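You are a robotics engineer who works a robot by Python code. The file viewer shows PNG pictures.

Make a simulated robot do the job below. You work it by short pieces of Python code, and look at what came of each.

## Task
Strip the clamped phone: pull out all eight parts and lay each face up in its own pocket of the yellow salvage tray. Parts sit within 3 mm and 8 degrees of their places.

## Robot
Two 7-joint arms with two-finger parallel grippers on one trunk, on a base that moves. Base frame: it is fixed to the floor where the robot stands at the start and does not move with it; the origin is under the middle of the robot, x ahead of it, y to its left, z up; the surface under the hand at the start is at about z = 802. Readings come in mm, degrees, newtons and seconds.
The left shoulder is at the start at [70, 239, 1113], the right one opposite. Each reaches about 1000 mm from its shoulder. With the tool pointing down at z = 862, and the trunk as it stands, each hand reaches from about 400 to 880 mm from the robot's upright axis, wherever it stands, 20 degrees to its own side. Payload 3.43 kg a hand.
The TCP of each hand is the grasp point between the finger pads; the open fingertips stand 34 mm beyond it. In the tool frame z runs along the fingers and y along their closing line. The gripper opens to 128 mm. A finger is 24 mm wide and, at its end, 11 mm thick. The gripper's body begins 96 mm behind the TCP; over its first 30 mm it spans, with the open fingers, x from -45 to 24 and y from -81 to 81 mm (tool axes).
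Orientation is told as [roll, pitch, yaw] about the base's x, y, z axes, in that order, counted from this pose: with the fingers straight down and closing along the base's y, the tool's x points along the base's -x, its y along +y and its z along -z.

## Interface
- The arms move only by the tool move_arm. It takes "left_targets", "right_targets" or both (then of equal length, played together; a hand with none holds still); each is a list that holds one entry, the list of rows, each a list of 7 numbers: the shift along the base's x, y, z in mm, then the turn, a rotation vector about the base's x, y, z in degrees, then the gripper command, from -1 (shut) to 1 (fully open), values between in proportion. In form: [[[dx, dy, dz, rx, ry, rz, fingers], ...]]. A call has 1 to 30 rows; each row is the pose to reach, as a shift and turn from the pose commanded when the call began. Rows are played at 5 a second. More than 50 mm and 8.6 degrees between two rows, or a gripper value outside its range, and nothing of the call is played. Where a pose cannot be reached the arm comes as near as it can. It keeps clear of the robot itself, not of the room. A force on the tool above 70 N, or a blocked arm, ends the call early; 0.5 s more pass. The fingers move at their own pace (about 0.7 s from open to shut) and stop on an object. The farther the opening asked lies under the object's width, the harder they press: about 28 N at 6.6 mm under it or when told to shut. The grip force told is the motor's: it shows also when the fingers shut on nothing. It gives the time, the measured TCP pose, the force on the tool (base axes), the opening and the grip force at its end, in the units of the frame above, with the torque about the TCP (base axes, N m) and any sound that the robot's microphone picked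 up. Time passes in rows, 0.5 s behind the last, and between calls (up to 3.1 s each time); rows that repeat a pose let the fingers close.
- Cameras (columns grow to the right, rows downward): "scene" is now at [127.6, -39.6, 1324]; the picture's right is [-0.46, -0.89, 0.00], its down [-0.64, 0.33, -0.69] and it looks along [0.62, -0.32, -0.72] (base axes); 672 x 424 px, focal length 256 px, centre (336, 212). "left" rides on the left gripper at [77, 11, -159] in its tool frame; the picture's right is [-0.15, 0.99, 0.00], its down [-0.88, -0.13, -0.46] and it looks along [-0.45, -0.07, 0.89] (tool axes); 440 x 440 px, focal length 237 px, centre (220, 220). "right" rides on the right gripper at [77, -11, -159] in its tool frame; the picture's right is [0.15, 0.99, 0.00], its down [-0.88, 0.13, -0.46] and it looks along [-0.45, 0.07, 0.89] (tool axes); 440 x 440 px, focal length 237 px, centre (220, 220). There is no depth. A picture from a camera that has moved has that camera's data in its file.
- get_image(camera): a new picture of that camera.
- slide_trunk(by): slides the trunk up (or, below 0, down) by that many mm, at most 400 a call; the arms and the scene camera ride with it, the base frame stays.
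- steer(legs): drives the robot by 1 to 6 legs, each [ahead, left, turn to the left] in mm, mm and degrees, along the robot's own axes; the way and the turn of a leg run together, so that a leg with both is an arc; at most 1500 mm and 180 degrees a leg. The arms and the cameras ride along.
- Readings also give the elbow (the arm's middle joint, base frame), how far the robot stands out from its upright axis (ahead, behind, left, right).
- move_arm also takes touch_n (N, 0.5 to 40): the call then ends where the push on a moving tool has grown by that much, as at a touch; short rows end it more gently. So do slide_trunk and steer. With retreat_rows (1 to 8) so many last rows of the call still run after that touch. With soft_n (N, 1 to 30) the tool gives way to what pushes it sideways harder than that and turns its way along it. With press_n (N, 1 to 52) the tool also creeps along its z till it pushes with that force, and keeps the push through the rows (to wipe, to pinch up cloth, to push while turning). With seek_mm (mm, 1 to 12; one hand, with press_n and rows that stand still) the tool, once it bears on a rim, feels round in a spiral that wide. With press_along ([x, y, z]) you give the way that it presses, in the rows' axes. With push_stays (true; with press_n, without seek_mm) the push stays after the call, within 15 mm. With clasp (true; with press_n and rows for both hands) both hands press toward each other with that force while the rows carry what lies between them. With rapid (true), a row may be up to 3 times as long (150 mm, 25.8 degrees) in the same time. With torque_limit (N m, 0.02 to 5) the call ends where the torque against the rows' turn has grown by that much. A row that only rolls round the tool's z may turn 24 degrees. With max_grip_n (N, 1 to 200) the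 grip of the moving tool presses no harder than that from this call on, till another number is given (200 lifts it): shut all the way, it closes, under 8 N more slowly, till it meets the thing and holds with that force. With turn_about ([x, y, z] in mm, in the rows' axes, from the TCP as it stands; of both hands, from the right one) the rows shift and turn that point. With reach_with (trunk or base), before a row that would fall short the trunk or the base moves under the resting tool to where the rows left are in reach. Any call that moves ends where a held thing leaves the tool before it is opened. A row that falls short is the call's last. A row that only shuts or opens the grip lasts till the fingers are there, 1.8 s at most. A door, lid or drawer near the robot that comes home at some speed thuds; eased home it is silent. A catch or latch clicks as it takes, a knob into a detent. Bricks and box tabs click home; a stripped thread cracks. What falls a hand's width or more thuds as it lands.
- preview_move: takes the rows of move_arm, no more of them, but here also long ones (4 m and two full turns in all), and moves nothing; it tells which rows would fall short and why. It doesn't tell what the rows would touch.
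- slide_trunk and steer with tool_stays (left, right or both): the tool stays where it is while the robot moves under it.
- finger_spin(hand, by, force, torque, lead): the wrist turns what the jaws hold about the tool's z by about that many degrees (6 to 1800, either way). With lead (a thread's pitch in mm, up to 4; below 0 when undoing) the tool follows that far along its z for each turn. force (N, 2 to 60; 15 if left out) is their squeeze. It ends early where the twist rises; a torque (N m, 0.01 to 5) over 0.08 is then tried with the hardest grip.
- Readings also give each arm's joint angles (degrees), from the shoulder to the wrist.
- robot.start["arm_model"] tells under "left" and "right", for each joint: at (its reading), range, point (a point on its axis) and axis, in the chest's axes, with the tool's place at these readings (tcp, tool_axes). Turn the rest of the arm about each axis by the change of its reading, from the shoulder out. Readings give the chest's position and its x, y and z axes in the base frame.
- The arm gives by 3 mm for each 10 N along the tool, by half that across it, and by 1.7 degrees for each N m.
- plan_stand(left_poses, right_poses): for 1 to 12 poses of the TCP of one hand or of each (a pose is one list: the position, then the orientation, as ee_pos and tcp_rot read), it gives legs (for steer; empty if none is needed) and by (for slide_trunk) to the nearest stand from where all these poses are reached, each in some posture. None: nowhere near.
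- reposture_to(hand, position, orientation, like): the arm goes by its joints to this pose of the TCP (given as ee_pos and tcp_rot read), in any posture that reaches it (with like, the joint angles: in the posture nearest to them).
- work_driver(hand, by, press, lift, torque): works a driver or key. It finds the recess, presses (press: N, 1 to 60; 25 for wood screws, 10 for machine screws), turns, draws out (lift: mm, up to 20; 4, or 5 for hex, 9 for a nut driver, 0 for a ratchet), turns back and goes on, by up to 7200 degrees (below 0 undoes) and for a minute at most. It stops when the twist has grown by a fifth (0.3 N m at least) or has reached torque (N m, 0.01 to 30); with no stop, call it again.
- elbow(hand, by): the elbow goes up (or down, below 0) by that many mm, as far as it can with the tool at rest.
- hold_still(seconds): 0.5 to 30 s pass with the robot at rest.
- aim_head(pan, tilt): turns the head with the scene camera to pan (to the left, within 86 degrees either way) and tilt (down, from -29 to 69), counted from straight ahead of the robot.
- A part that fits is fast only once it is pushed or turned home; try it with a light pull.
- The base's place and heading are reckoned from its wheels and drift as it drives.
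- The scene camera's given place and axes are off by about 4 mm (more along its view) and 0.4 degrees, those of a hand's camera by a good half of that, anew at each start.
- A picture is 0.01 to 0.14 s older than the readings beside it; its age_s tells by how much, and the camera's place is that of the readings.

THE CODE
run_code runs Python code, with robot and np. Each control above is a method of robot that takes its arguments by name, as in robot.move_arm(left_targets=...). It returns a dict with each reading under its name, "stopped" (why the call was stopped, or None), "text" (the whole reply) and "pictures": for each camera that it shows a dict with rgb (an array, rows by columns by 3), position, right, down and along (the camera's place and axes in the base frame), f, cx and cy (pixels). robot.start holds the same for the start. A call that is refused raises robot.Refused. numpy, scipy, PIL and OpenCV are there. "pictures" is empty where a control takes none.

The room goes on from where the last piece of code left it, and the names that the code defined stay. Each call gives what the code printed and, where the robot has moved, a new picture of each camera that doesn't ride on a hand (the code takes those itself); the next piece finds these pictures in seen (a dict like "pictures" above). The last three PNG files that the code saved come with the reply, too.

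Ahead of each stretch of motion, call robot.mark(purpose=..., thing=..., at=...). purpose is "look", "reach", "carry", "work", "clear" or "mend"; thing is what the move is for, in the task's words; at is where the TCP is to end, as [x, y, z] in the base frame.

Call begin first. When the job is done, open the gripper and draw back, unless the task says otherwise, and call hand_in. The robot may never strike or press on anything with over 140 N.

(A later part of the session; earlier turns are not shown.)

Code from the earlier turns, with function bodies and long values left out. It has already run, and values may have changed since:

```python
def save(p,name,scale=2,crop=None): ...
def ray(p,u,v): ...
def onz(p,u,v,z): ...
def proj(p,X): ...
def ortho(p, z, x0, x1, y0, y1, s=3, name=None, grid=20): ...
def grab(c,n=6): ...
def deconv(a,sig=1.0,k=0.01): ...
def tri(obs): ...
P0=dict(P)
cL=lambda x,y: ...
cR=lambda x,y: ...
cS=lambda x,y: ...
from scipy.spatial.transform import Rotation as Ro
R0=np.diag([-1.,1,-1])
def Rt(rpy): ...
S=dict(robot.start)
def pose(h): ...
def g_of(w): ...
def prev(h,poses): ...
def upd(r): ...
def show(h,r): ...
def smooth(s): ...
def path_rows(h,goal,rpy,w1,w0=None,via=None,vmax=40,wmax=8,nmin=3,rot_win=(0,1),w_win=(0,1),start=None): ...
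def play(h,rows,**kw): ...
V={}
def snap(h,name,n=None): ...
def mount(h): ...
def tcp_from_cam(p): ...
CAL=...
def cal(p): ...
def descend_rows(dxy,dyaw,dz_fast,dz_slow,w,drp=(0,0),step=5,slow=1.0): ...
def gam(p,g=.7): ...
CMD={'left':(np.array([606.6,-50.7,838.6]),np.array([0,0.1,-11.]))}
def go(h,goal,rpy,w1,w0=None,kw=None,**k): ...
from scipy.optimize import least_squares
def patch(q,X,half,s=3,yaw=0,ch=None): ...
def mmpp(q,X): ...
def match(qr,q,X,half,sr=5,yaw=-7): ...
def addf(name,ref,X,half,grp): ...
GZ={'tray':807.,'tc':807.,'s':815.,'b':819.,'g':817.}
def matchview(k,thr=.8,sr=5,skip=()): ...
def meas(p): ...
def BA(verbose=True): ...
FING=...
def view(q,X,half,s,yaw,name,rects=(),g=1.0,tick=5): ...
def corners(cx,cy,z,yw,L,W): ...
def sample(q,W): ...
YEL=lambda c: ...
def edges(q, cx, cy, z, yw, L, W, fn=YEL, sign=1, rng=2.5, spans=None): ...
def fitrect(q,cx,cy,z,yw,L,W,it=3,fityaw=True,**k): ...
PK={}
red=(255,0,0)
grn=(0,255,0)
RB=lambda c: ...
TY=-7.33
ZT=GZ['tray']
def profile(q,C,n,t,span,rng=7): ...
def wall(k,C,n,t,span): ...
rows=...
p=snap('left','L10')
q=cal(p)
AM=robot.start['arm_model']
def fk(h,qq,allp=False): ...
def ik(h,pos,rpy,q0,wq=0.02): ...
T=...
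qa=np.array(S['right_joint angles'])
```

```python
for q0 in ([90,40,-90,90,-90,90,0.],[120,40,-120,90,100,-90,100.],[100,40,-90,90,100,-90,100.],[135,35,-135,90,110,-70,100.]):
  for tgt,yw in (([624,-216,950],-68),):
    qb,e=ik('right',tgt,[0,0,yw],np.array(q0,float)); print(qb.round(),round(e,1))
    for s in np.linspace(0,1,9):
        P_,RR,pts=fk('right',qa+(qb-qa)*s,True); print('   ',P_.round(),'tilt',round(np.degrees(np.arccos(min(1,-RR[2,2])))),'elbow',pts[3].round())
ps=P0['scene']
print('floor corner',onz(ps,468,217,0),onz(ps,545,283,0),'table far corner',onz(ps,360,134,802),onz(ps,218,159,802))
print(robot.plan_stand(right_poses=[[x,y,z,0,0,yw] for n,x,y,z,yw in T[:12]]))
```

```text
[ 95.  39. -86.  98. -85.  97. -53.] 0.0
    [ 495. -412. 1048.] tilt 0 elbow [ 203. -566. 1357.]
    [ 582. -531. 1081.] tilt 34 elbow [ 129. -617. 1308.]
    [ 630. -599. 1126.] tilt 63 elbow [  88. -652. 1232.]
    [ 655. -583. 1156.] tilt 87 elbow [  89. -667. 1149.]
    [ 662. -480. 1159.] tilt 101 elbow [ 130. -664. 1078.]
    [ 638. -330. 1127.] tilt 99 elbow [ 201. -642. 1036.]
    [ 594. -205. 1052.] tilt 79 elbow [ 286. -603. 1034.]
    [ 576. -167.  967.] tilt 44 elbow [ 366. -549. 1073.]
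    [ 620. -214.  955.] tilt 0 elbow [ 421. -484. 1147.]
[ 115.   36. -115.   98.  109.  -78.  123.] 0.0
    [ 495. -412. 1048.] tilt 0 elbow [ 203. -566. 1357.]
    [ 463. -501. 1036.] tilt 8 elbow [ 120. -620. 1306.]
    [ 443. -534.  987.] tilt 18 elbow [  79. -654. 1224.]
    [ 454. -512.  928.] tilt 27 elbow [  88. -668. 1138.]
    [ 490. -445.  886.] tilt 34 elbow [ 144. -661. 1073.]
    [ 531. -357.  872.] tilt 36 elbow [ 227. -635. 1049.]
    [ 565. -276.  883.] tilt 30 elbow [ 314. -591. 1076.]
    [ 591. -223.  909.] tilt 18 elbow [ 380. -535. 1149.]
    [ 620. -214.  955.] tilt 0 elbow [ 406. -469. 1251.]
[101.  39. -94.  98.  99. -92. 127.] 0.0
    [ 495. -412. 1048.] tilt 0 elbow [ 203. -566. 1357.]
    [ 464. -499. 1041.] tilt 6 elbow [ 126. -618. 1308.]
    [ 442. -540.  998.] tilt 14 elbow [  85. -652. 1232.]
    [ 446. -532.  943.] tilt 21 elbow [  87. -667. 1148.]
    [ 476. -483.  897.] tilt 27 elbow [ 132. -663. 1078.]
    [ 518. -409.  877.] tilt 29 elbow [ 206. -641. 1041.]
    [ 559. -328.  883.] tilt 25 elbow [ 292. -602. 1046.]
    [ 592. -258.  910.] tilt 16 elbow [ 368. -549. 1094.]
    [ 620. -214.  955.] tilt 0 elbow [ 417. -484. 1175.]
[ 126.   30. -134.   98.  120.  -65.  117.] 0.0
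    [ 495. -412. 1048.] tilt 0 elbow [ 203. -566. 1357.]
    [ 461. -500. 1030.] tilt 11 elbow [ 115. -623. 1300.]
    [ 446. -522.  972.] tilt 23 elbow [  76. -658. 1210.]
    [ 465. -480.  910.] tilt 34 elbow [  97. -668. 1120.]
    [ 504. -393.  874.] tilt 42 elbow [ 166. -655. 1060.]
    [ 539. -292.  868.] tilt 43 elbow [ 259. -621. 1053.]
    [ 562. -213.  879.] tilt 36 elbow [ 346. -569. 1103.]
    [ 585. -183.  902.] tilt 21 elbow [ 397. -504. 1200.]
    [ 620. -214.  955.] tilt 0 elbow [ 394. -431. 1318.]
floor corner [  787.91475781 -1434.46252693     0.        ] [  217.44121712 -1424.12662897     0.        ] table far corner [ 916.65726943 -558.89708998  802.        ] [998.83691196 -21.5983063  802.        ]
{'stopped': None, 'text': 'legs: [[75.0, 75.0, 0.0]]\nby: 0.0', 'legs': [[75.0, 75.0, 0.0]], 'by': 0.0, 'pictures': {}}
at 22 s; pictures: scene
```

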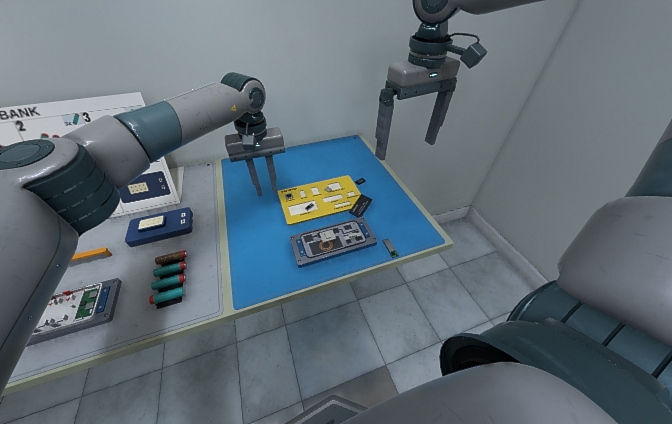

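```python
def fakecam(h,T_,rpy):
    R=Rt(rpy); C=R@mount(h)[0]
    return dict(position=np.array(T_)+R@CAL[h]['c'],right=C[:,0],down=C[:,1],along=C[:,2],f=237.4,cx=220,cy=220)
pts=np.array([PK[n][:3] for n in PK]+[[660,-410,805],[560,-350,810],[494,-213,825],[465,-268,825],[400,-340,805]])
park=([660,40,950],[-20,0,-7.4])
print(proj(fakecam('left',*park),pts).round())
rows=path_rows('left',*park,30,start=CMD['left'],vmax=40)
t=robot.preview_move(left_targets=[rows])['text']; print(t)
if 'every row' in t:
    robot.mark(purpose='clear',thing='camera',at=park[0])
    r=go('left',*park,30)
    p=snap('left','LP',16); save(p,'l.png',2.5)
for like in ([101,39,-94,98,99,-92,127.],[90,39,-75,98,92,-105,127.]):
    qb,e=ik('right',[624,-216,1000],[0,0,-68],np.array(like)); print(qb.round(),round(e,1))
    print([ (round(fk('right',qa+(qb-qa)*s)[0][2]),round(np.degrees(np.arccos(min(1,-fk('right',qa+(qb-qa)*s)[1][2,2]))))) for s in np.linspace(0,1,9)])
```

```text
[[110. 172.]
 [ 72. 180.]
 [116. 206.]
 [ 99. 206.]
 [ 74. 205.]
 [ 56. 161.]
 [ 49. 181.]
 [136. 206.]
 [ 45. 203.]
 [ 31. 148.]
 [ 49.  80.]
 [ 14.  70.]
 [-25.  38.]]
every row is in reach
t 24.6 stopped None pos [660.1, 42.0, 950.7] rot [-20.1, -0.1, -7.6] F [0.5, 0.3, -0.1] T [0.04, -0.01, 0.0] w 30.1 gf 0.0 q [89.4, 25.3, -79.2, 85.2, -79.4, 84.4, -127.3]
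  >> left joints allow a turn about the tool's z of: [40.0, -330.0]
LP cam in tool [  76.76   12.58 -160.  ] [-0.4476 -0.0649  0.8919] [-1.443e-01  9.895e-01 -4.000e-04]
[105.  39. -92.  96. 102. -95. 126.] 0.0
[(1050, 0), (1048, 7), (1010, 14), (958, 22), (918, 28), (905, 30), (918, 26), (953, 16), (1005, 0)]
[  93.   37.  -74.   96.   94. -107.  128.] 0.0
[(1050, 0), (1049, 5), (1015, 12), (966, 18), (924, 24), (906, 26), (916, 23), (951, 14), (1005, 0)]
at 25 s; pictures: scene, l.png
```

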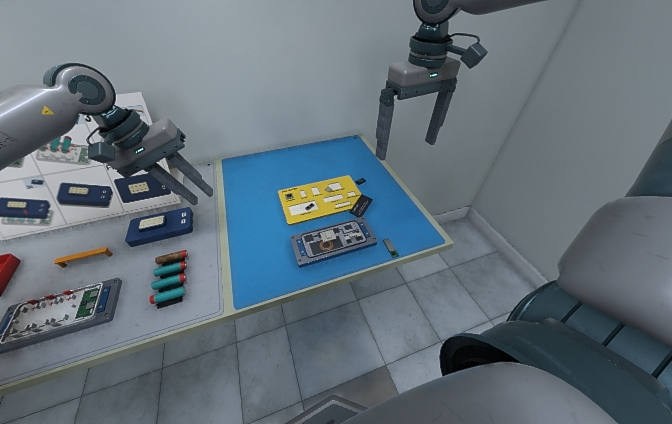

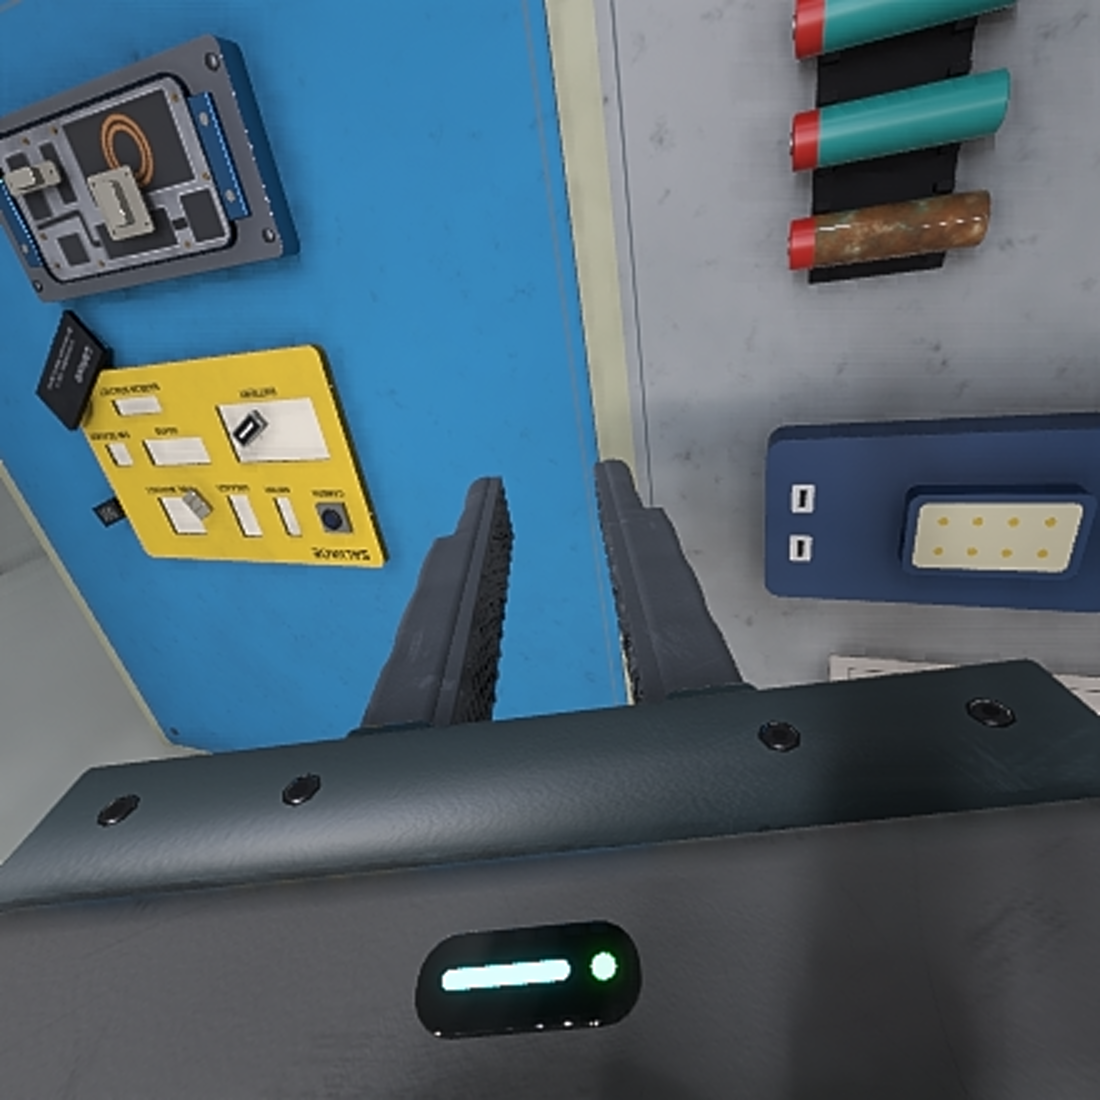

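```python
matchview('LP',sr=6); BA(3)
q=cal(V['LP'])
view(q,[692.3,-179,GZ['tray']],(25,25),18,TY,'a.png',[tuple(PK['camera'])+(red,)],g=.7);
save(gam(V['LP']),'b.png',8,(0,40,130,180))
robot.mark(purpose='reach',thing='motor',at=[624,-216,841])
try:
    r=robot.reposture_to(hand='right',position=[624,-216,1000],orientation=[0,0,-68],like=[101,39,-94,98,99,-92,127]); upd(r); show('right',r)
    CMD['right']=(np.array([624,-216,1000.]),np.array([0,0,-68.]))
    p=snap('right','R1'); save(p,'r.png',2.5)
except robot.Refused as e: print('refused',e)
```

```text
LP [('CAMERA', 0.93), ('MOTOR', 0.92), ('SPEAKER', 0.93), ('WBR', 0.91), ('BATTERY', 0.91), ('BOARD', 0.94), ('SIM', 0.94), ('NARROW', 0.93), ('NBR', 0.94), ('tc1', 0.89), ('tc2', 0.97), ('bLN', 0.97), ('bLF', 0.95), ('g8', 0.82), ('g1', 0.97), ('g2', 0.94), ('g5', 0.94), ('g6', 0.95), ('g7', 0.96)]
cost 24.729694384797842 234
left [  77.39    9.79 -156.88] [-0.25 -0.02 -0.03] [1.23 0.37 0.77 0.09 0.1  0.11]
right [  76.45  -12.88 -159.27] [-0.02 -0.08 -0.07] [1.26 0.75 0.9  0.15 0.17 0.14]
{'b': (np.float64(820.24), np.float64(0.92)), 'g': (np.float64(817.58), np.float64(0.96)), 's': (np.float64(816.47), np.float64(1.65)), 'tc': (np.float64(808.7), np.float64(0.86)), 'tray': (np.float64(808.56), np.float64(0.85))}
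L9 [ 693.93 -179.67  843.17] [ 0.05 -0.88 -0.18] [-0.01 -0.    0.03] [0.  0.  0.1 0.  0.  0.  0.  0.1 0. ]
LP [660.24  42.58 950.2 ] [ 0.15 -0.21 -0.46] [ 0.06 -0.02  0.  ] [0.  0.1 0.1 0.2 0.2 0.1 0.1 0.1 0.1 0.1 0.1 0.1 0.1 0.1 0.3 0.1 0.1 0.2
 0.1]
R0 [ 498.71 -413.81 1046.22] [0.09 0.12 0.17] [ 0.02 -0.    0.01] [0.1 0.1 0.  0.3 0.1 0.1 0.7 0.7 0.3 0.1 0.6 0.6]
t 32.1 stopped None pos [625.4, -215.8, 999.3] rot [0.1, 0.0, -67.8] F [0.6, 0.3, 0.6] T [-0.01, -0.01, 0.01] w 127.8 gf 0.2 q [102.9, 38.8, -89.9, 96.3, 100.6, -96.8, 126.0]
R1 cam in tool [  76.76  -12.35 -158.82] [-0.4495  0.0668  0.8907] [ 1.452e-01  9.894e-01 -9.000e-04]
at 32 s; pictures: scene, a.png, b.png, r.png
```

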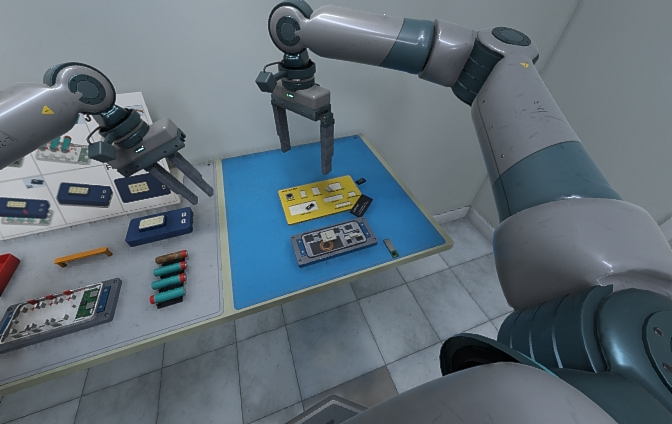

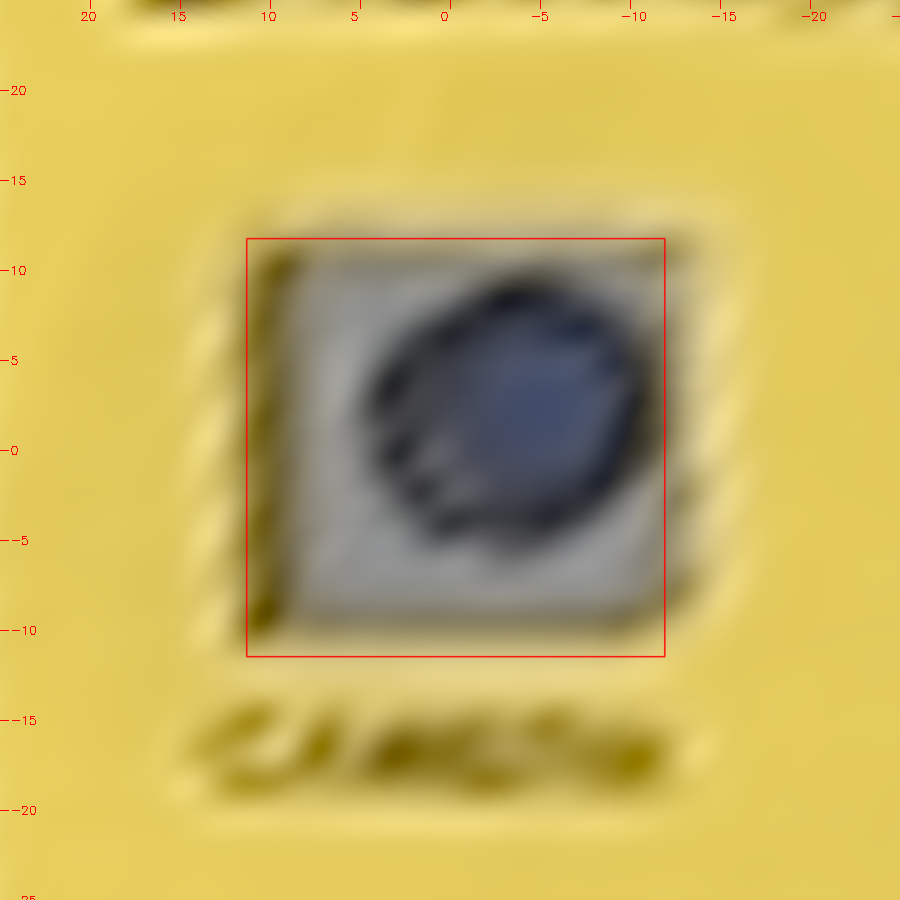

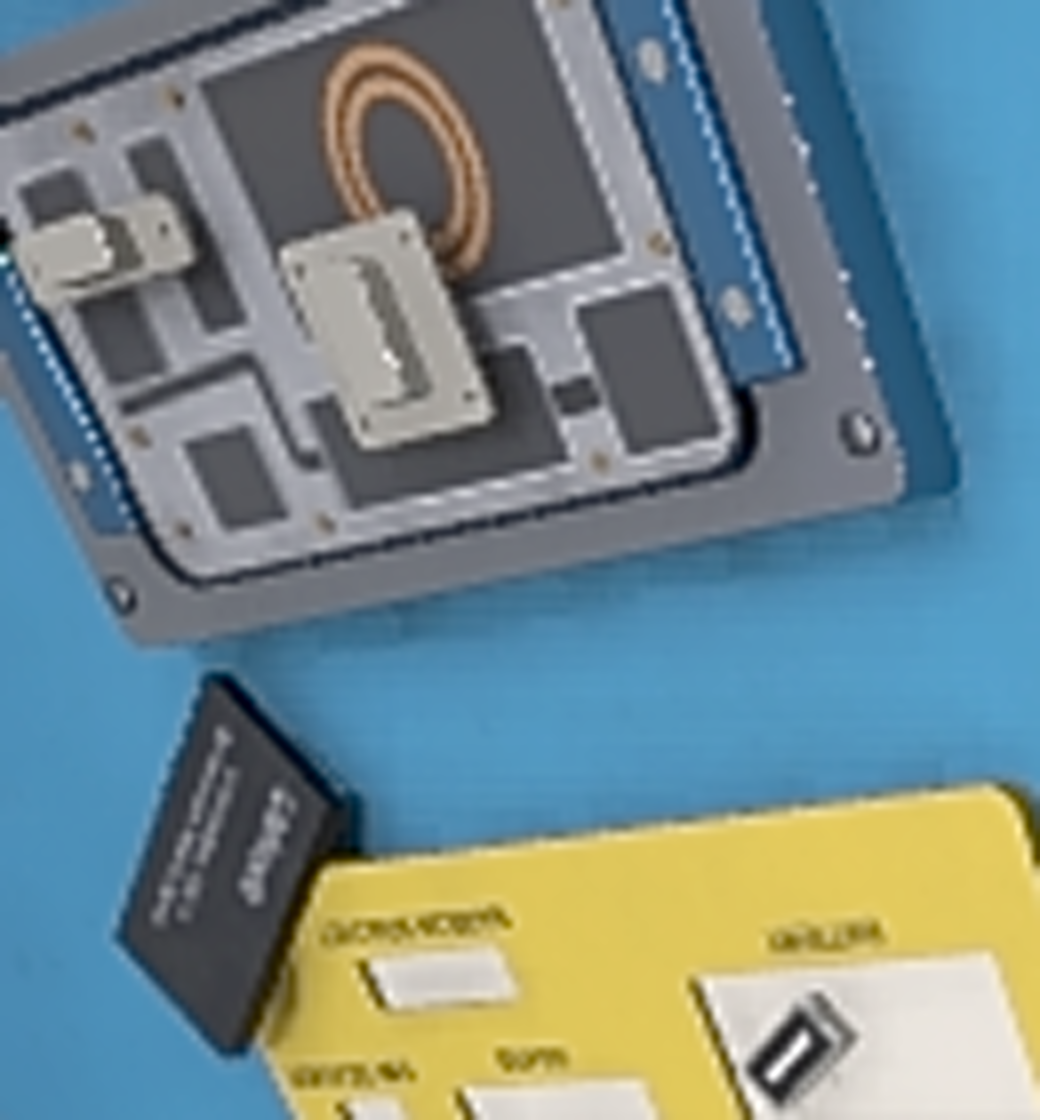

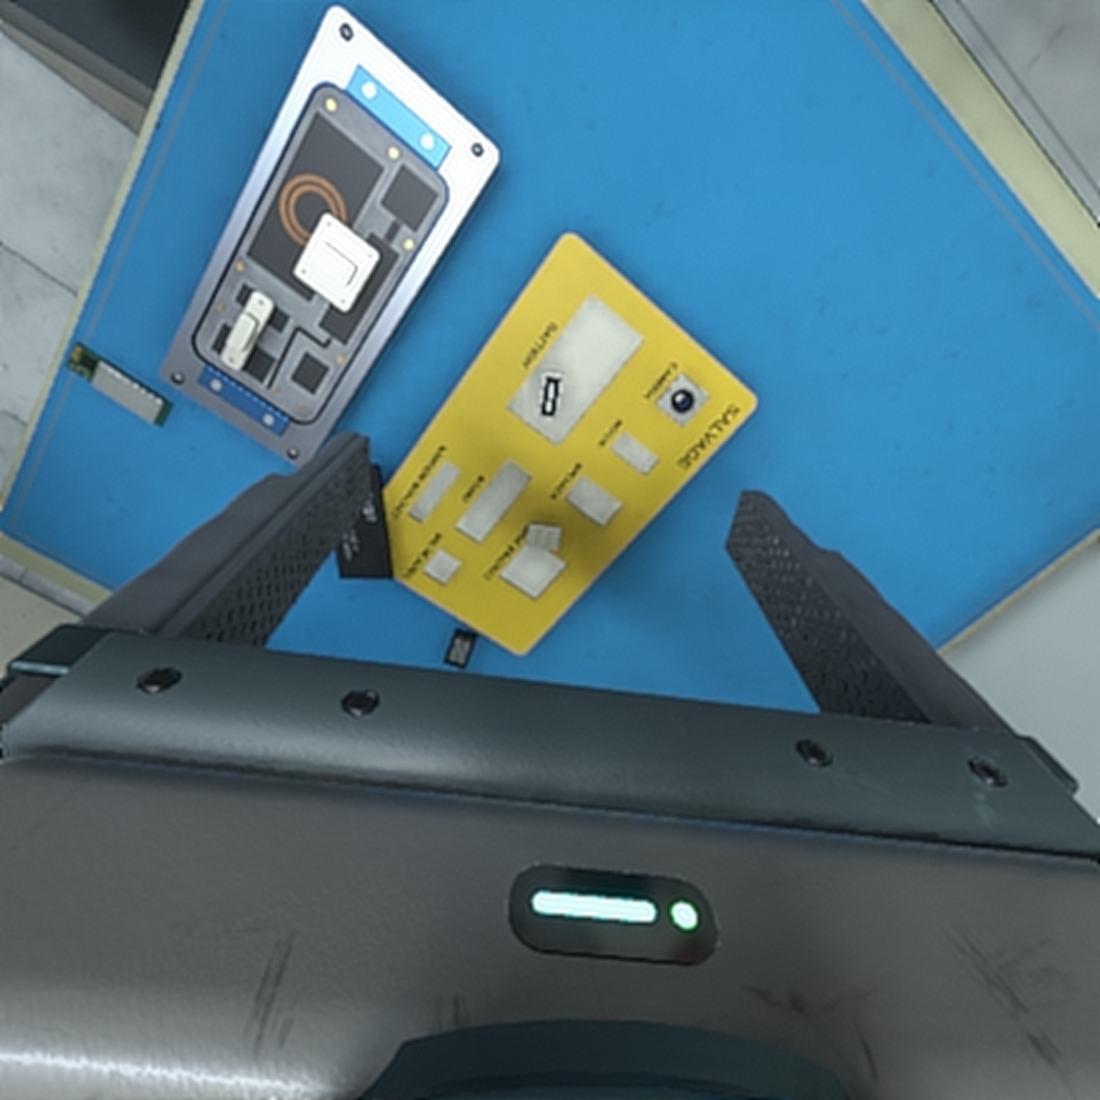

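```python
matchview('R1',sr=6); BA(3)
def anchor():
    global ZT
    ZT=GZ['tray']; q=cal(V['L4'])
    for n in PK:
        X=onz(q,*PKUV[n],ZT); PK[n][:3]=X; PK[n][3]=TY
q=cal(V['L4']); ZT=GZ['tray']
SZ={'battery':(39.2,79.2),'board':(19.2,59.2),'motor':(29.2,13.2),'speaker':(33.2,19.2),'wide':(31.2,35.2),'narrow':(11.2,45.2),'sim':(17.2,21.2)}
for n in SZ:
    o=[]
    for k in ['L4','L7','L10','L0','R1','R0','LP']:
        if (n=='sim' and k in('L7','L10')) or (n=='narrow' and k=='L10') or (n=='battery' and k=='R0') or (n=='board' and k=='L10'): continue
        sp=[None,(-8,15),(-14,-6),None] if n=='wide' else None
        o.append(fitrect(cal(V[k]),*PK[n][:2],ZT,TY,*SZ[n],fityaw=False,spans=sp,rng=2.5))
    o=np.array(o); print(n,np.median(o,0).round(2),o[:,0].round(1),o[:,1].round(1))
    PK[n]=np.array([*np.median(o,0)[:2],ZT,TY,*SZ[n]])
PK['camera'][2]=ZT
PKUV={n:proj(q,PK[n][:3]) for n in PK}
def locate(ref,others,X,half,yaw,sr=5):
    X=np.array(X,float); qr=cal(V[ref]); uv=proj(qr,X)
    for it in range(2):
        obs=[(qr,*uv)]; sc=[]
        for k in others:
            m=match(qr,cal(V[k]),X,half,sr,yaw)
            if m and m[1]>.6: obs.append((cal(V[k]),*m[0])); sc.append((k,round(float(m[1]),2)))
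        X,e=tri(obs)
    print(X.round(2),sc,np.round(np.linalg.norm(e,axis=1),2)); return X
m=fitrect(cal(V['L7']),624.5,-216.4,811,-68,23.7,9,fn=lambda c:c.mean(-1),sign=1,rng=1.5); print(m)
Xm=locate('L7',['L2','L1','LP','R1','L10','L0'],m[:3],(10.5,4),-68)
Xs=locate('L7',['L1','LP','R1','L10','R0'],[667,-296,813],(6,6),25)
view(cal(V['L7']),Xs,(22,22),20,25,'a.png',g=.7);
view(cal(V['LP']),[560,-350,812],(55,45),10,-57,'b.png',g=.5,tick=10);
view(cal(V['R0']),[560,-350,812],(55,45),10,-57,'c.png',g=.5,tick=10);
```

```text
R1 [('CAMERA', 0.93), ('MOTOR', 0.91), ('SPEAKER', 0.8), ('WBR', 0.92), ('BATTERY', 0.9), ('BOARD', 0.93), ('SIM', 0.91), ('NARROW', 0.94), ('NBR', 0.93), ('tc1', 0.99), ('tc2', 0.97), ('scrNL', 0.84), ('scrFL', 0.86), ('bLN', 0.95), ('bLF', 0.96), ('g1', 0.97), ('g5', 0.97)]
cost 31.77744452416288 268
left [  78.16    9.75 -156.17] [-0.26 -0.08  0.  ] [0.77 0.35 0.7  0.08 0.1  0.1 ]
right [  76.43  -12.32 -160.28] [ 0.13  0.08 -0.08] [0.94 0.66 0.78 0.12 0.13 0.11]
{'b': (np.float64(819.52), np.float64(0.82)), 'g': (np.float64(816.9), np.float64(0.89)), 's': (np.float64(816.35), np.float64(0.91)), 'tc': (np.float64(807.89), np.float64(0.78)), 'tray': (np.float64(807.81), np.float64(0.77))}
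LP [660.18  42.74 950.12] [ 0.09 -0.05 -0.54] [ 0.07 -0.01 -0.01] [0.  0.1 0.1 0.2 0.2 0.1 0.1 0.1 0.1 0.1 0.1 0.1 0.1 0.1 0.4 0.  0.2 0.2
 0.1]
R0 [ 498.86 -413.66 1046.05] [ 0.24  0.27 -0.  ] [ 0.03 -0.01 -0.01] [0.1 0.1 0.  0.3 0.1 0.1 0.8 0.7 0.1 0.1 0.6 0.7]
R1 [ 625.   -215.86  999.52] [0.01 0.17 0.49] [-0.02  0.03  0.02] [0.1 0.1 0.1 0.1 0.1 0.  0.  0.1 0.1 0.6 0.5 0.1 0.1 0.3 0.1 0.5 0.2]
battery [ 629.3  -198.85  807.81   -7.33   39.34   79.09] [629.3 629.3 629.3 629.4 629.4 629.3] [-198.9 -198.9 -198.8 -198.8 -199.  -198.4]
board [ 627.28 -293.16  807.81   -7.33   19.42   59.24] [627.3 627.3 627.3 627.3 627.  627.3] [-293.2 -293.2 -293.1 -293.4 -293.9 -292.9]
motor [ 686.9  -220.36  807.81   -7.33   28.99   13.28] [686.7 686.6 686.8 687.2 686.9 686.9 686.9] [-220.4 -220.3 -220.2 -220.4 -220.5 -221.1 -220. ]
speaker [ 681.77 -259.9   807.81   -7.33   33.16   19.23] [681.7 681.7 681.8 681.8 682.  681.9 681.9] [-259.9 -259.9 -259.9 -259.9 -260.2 -260.7 -259.6]
wide [ 673.65 -323.22  807.81   -7.33   31.13   35.12] [673.7 673.6 673.6 673.6 673.8 673.7 674. ] [-323.2 -323.3 -323.3 -323.2 -323.1 -324.  -323.1]
code13:42: RuntimeWarning: invalid value encountered in scalar divide
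  w=g[lo:hi+1]-.5*g[k]; return float((ns[lo:hi+1]*w).sum()/w.sum())
narrow [   nan    nan 807.81  -7.33    nan    nan] [591.5   nan 591.4 591.6 591.2 591.5] [-306.7    nan -306.5 -306.6 -307.4 -306.4]
sim [ 619.75 -352.41  807.81   -7.33   17.3    21.5 ] [619.7 619.8 619.8 619.6 619.8] [-352.4 -352.4 -352.5 -353.1 -352.3]
[ 624.07382472 -216.22222625  811.          -68.01434328   23.65050873
    9.34083495]
[ 624.11 -216.62  809.88] [('L2', 0.99), ('L1', 0.99), ('LP', 0.99), ('R1', 0.88), ('L10', 0.99), ('L0', 0.94)] [0.08 0.19 0.08 0.09 0.25 0.04 0.37]
[ 667.27 -296.8   812.27] [('L1', 0.9), ('LP', 0.75), ('R1', 0.7), ('L10', 0.97)] [0.27 0.04 0.13 0.15 0.16]
at 32 s; pictures: a.png, b.png, c.png
```

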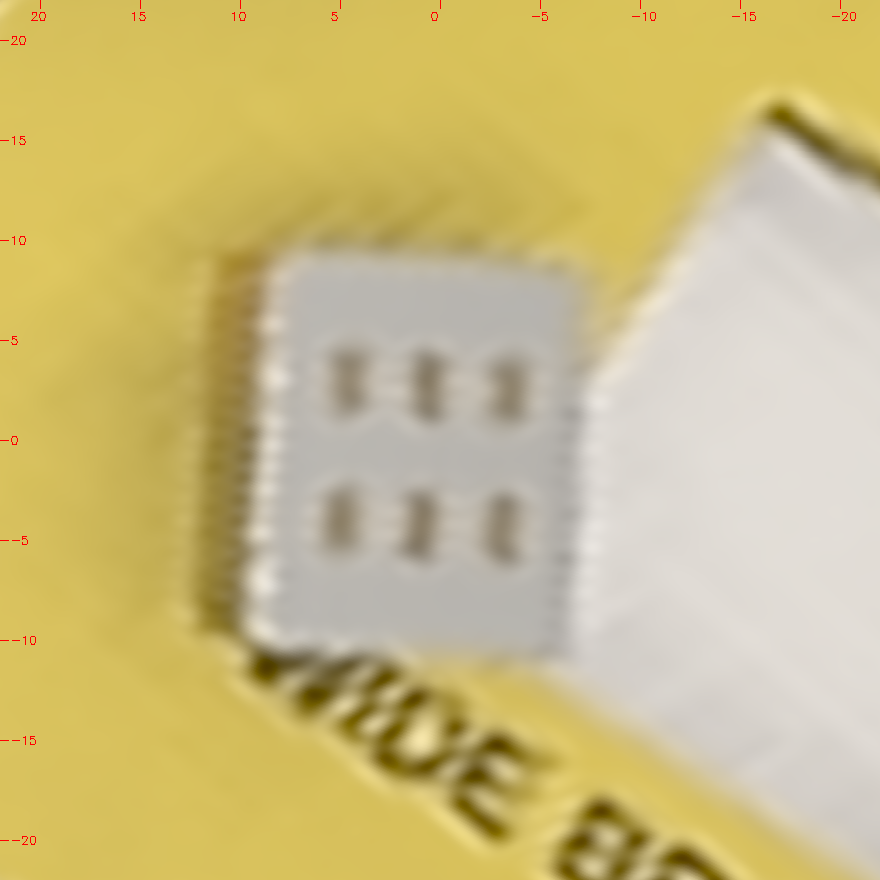

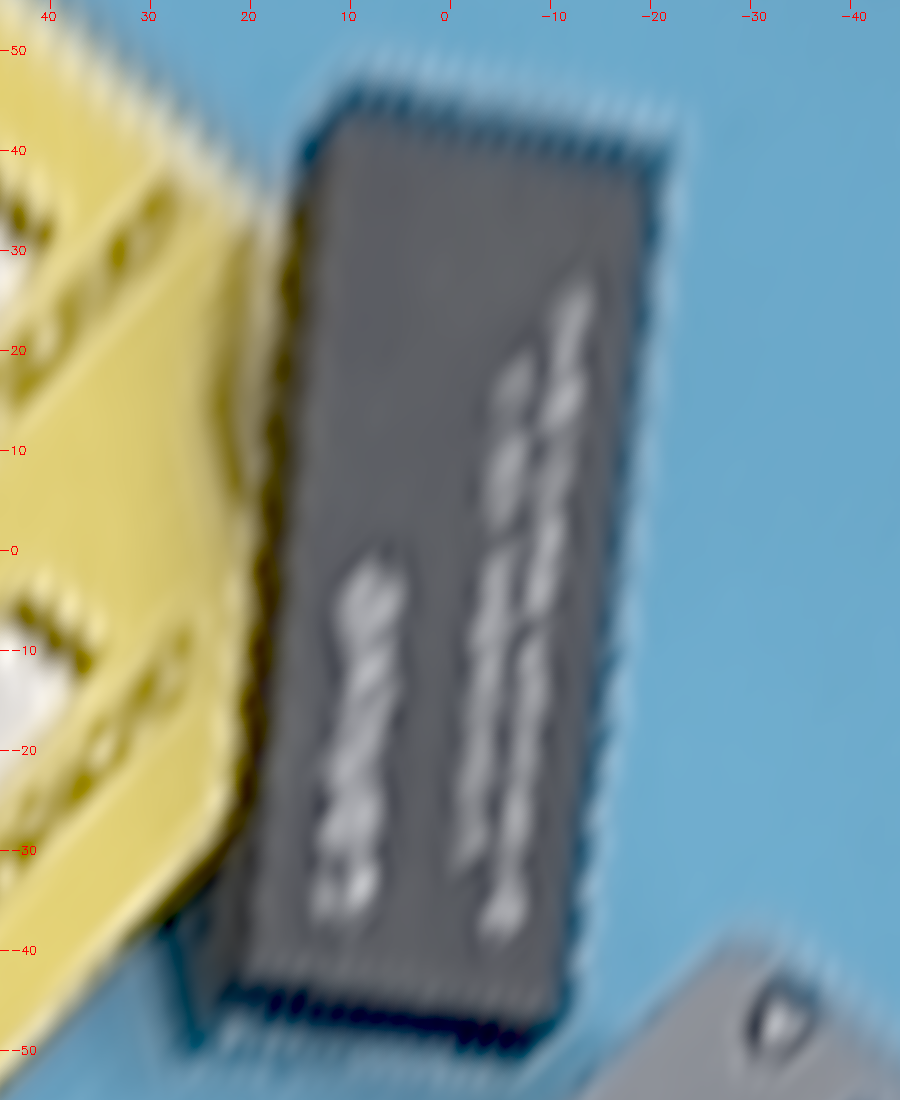

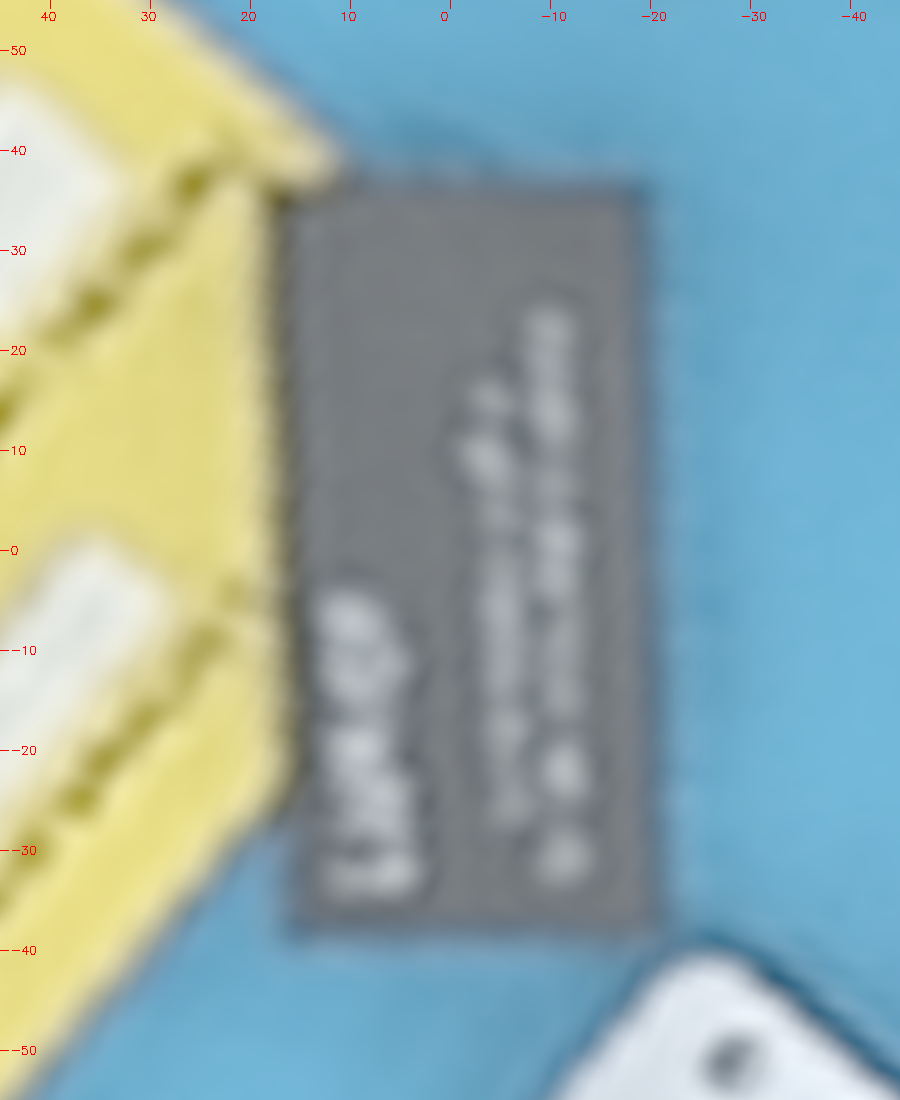

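```python
PK['narrow']=np.array([591.5,-306.6,ZT,TY,*SZ['narrow']]); PKUV['narrow']=proj(cal(V['L4']),PK['narrow'][:3])
r=go('right',[624.1,-216.6,853],[0,0,-68],25,128,w_win=(0,.8),vmax=30)
p=snap('right','R2'); matchview('R2',sr=5,thr=.87); BA(1)
q=cal(p); save(p,'r.png',2.5)
save(gam(p),'a.png',12,(175,155,270,235))
view(q,[q['tcp'][0],q['tcp'][1],q['tcp'][2]-33],(28,28),16,q['tcp_rpy'][2],'b.png',[(q['tcp'][0],q['tcp'][1],q['tcp'][2]-33,q['tcp_rpy'][2],24,p['w'],red),(*Xm,-68,28,12,grn)],g=.7);
```

```text
t 34.0 stopped None pos [623.8, -218.0, 854.1] rot [-0.3, 0.0, -67.8] F [0.5, 0.0, 0.0] T [-0.01, 0.04, 0.01] w 25.0 gf 0.1 q [91.0, 39.8, -94.6, 99.0, 90.2, -86.0, 127.0]
  >> right joints allow a turn about the tool's z of: [40.0, -290.0]
R2 cam in tool [  78.1   -13.03 -159.53] [-0.4482  0.0669  0.8914] [ 1.471e-01  9.891e-01 -2.000e-04]
R2 [('CAMERA', 0.89), ('BATTERY', 0.88), ('NARROW', 0.96), ('NBR', 0.95), ('tc1', 0.99), ('bLF', 0.95), ('g2', 0.9), ('g5', 0.98), ('g6', 0.91), ('g7', 0.91)]
cost 36.59220040928562 288
left [  78.67    9.74 -156.08] [-0.25 -0.05 -0.02] [0.67 0.34 0.68 0.08 0.09 0.1 ]
right [  76.13  -12.15 -160.48] [ 0.16  0.17 -0.09] [0.74 0.58 0.73 0.1  0.11 0.11]
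{'b': (np.float64(819.44), np.float64(0.76)), 'g': (np.float64(816.68), np.float64(0.82)), 's': (np.float64(816.29), np.float64(0.89)), 'tc': (np.float64(807.78), np.float64(0.75)), 'tray': (np.float64(807.7), np.float64(0.73))}
R2 [ 623.44 -217.62  854.36] [0.65 0.02 0.21] [ 0.03  0.01 -0.01] [0.1 0.1 0.1 0.  0.4 0.2 0.2 0.1 0.1 0.4]
at 34 s; pictures: scene, r.png, a.png, b.png
```

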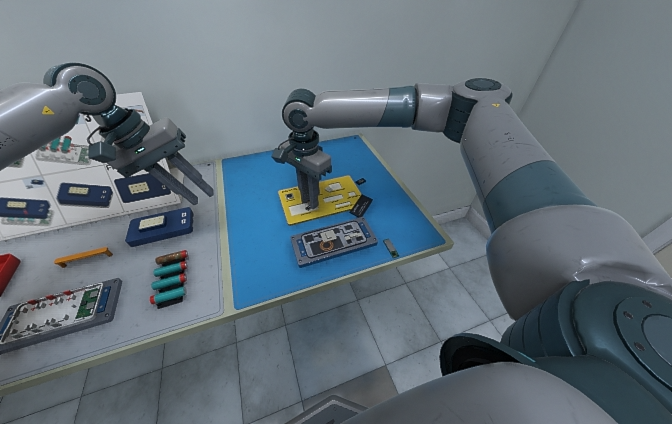

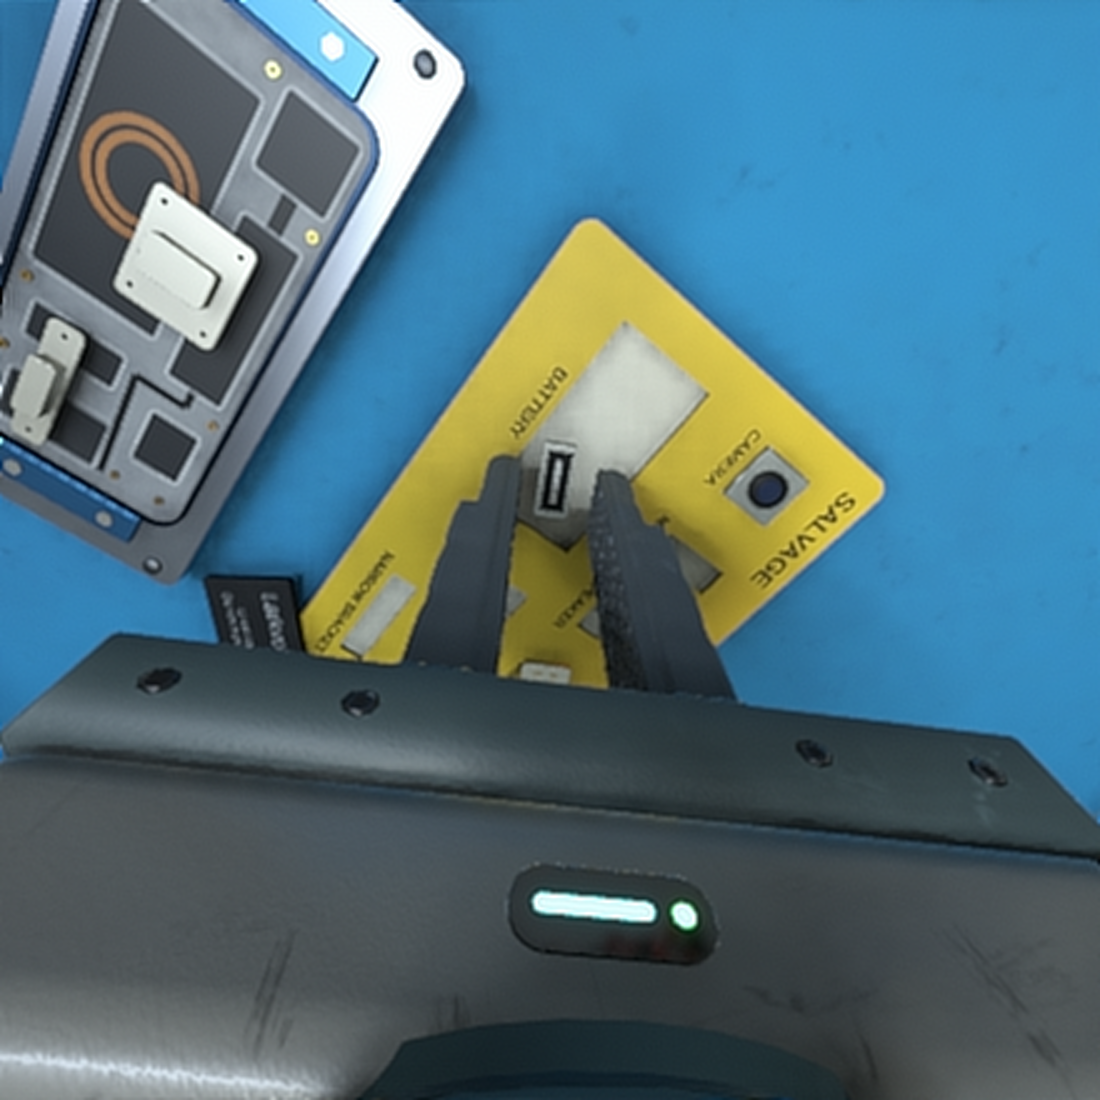

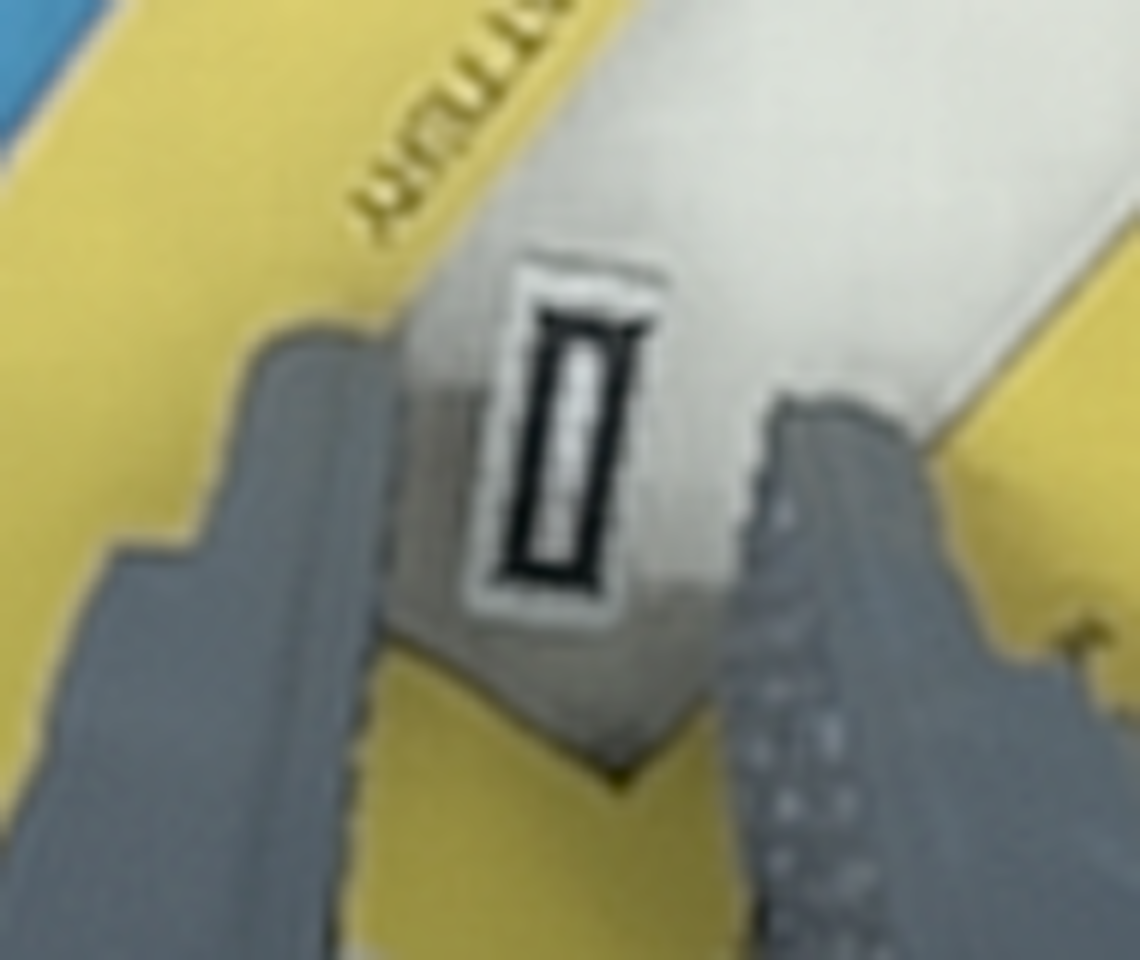

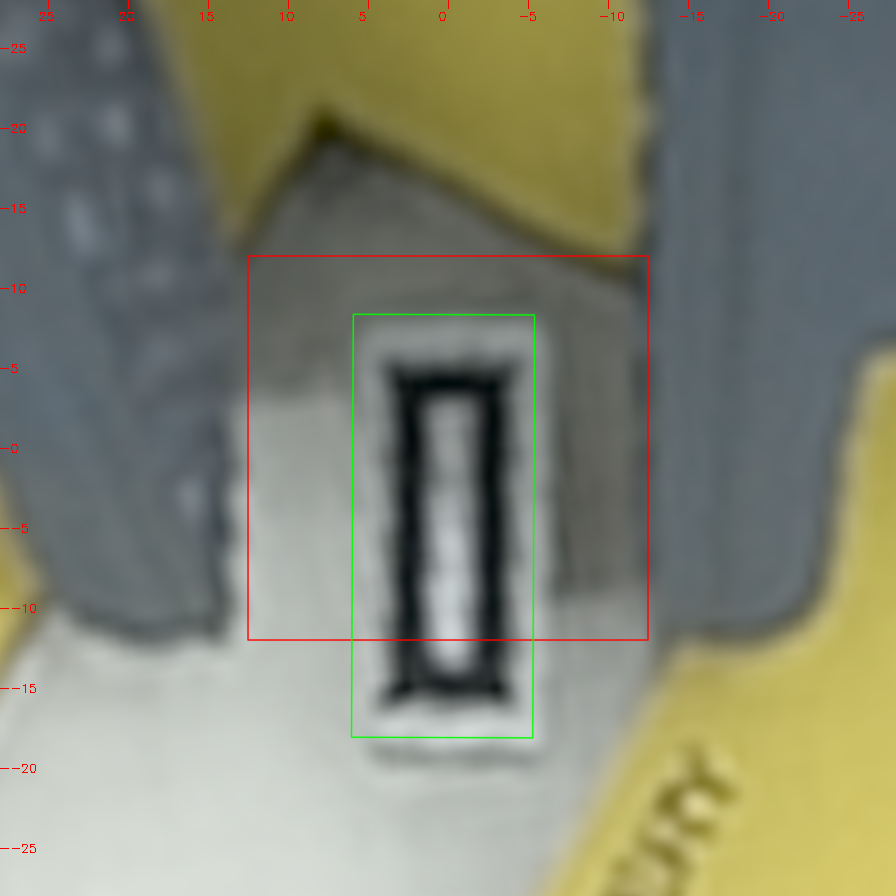

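```python
FING['right']+=[(175+402/12,155+338/12,-12.7),(175+776/12,155+397/12,12.7)]
def touch(h,dxy,fast,slow,w,dyaw=0,n=2.5,step=4,sl=0.8,drp=(0,0)):
    rows=descend_rows(dxy,dyaw,fast,slow,w,drp=drp,step=step,slow=sl)
    r=play(h,rows,touch_n=n)
    p,rp=CMD[h]; z=r[h+'_ee_pos'][2] if r['stopped'] else p[2]-fast-slow
    CMD[h]=(np.array([p[0]+dxy[0],p[1]+dxy[1],z]),Ro.from_matrix(Ro.from_rotvec([drp[0],drp[1],dyaw],degrees=True).as_matrix()@Rt(rp)@R0).as_euler('xyz',degrees=True))
    return r
def grip(h,dz=0.,force=15,dxy=(0,0)):
    r=play(h,[[float(dxy[0]),float(dxy[1]),float(dz),0,0,0,-1]]*2,max_grip_n=force)
    CMD[h]=(CMD[h][0]+[dxy[0],dxy[1],dz],CMD[h][1]); return r
r=touch('right',(-0.4,-0.1),8,7,24)
p=snap('right','R3'); matchview('R3',sr=4,thr=.87); BA(2); anchor()
q=cal(p)
def toolview(q,name,rects=(),half=28,s=16,dz=33,g=.7):
    X=q['tcp']+q['R']@np.array([0,0,dz])
    return view(q,X,(half,half),s,q['tcp_rpy'][2],name,[(*X,q['tcp_rpy'][2],24,q['w'],(0,0,255))]+list(rects),g=g)
toolview(q,'b.png',[(*Xm,-68,28,12,grn)]);
pl=snap('left','tmp'); save(gam(pl),'a.png',10,(50,120,160,230))
```

```text
t 36.3 stopped stopped in row 9 (right hand): the force on the tool changed by as much as was asked; the commanded pose now lies on the row's line, as far along as the tool got pos [623.4, -216.6, 843.0] rot [-0.2, 0.0, -67.8] F [0.4, 0.7, 0.7] T [-0.01, -0.01, 0.0] w 25.0 gf 0.1 q [90.0, 39.7, -94.8, 99.0, 89.2, -85.3, 127.2]
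  >> right joints allow a turn about the tool's z of: [40.0, -290.0]
  >> stopped in row 9 (right hand): the force on the tool changed by as much as was asked; the commanded pose now lies on the row's line, as far along as the tool got
R3 cam in tool [  76.53  -11.56 -160.36] [-0.4498  0.0665  0.8906] [0.1463 0.9892 0.    ]
R3 [('CAMERA', 0.89), ('NARROW', 0.95), ('NBR', 0.95), ('tc1', 1.0), ('g5', 0.98), ('g6', 0.92), ('g7', 0.92)]
cost 41.50486269083047 304
left [  78.72    9.69 -155.86] [-0.26 -0.05 -0.02] [0.59 0.33 0.67 0.08 0.09 0.1 ]
right [  76.34  -12.54 -160.06] [ 0.12  0.15 -0.1 ] [0.65 0.43 0.7  0.1  0.11 0.1 ]
{'b': (np.float64(819.17), np.float64(0.74)), 'g': (np.float64(816.4), np.float64(0.8)), 's': (np.float64(815.99), np.float64(0.87)), 'tc': (np.float64(807.54), np.float64(0.73)), 'tray': (np.float64(807.44), np.float64(0.71))}
R2 [ 623.68 -217.69  854.51] [ 0.9  -0.05  0.37] [ 0.02  0.01 -0.01] [0.1 0.  0.1 0.  0.4 0.2 0.2 0.1 0.  0.3]
R3 [ 623.   -216.63  843.33] [-0.39  0.19 -0.18] [ 0.    0.01 -0.01] [0.1 0.1 0.  0.2 0.1 0.1 0.1]
tmp cam in tool [  77.56   11.39 -158.82] [-0.4491 -0.0653  0.8911] [-0.1468  0.9891 -0.0015]
at 36 s; pictures: scene, b.png, a.png
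```

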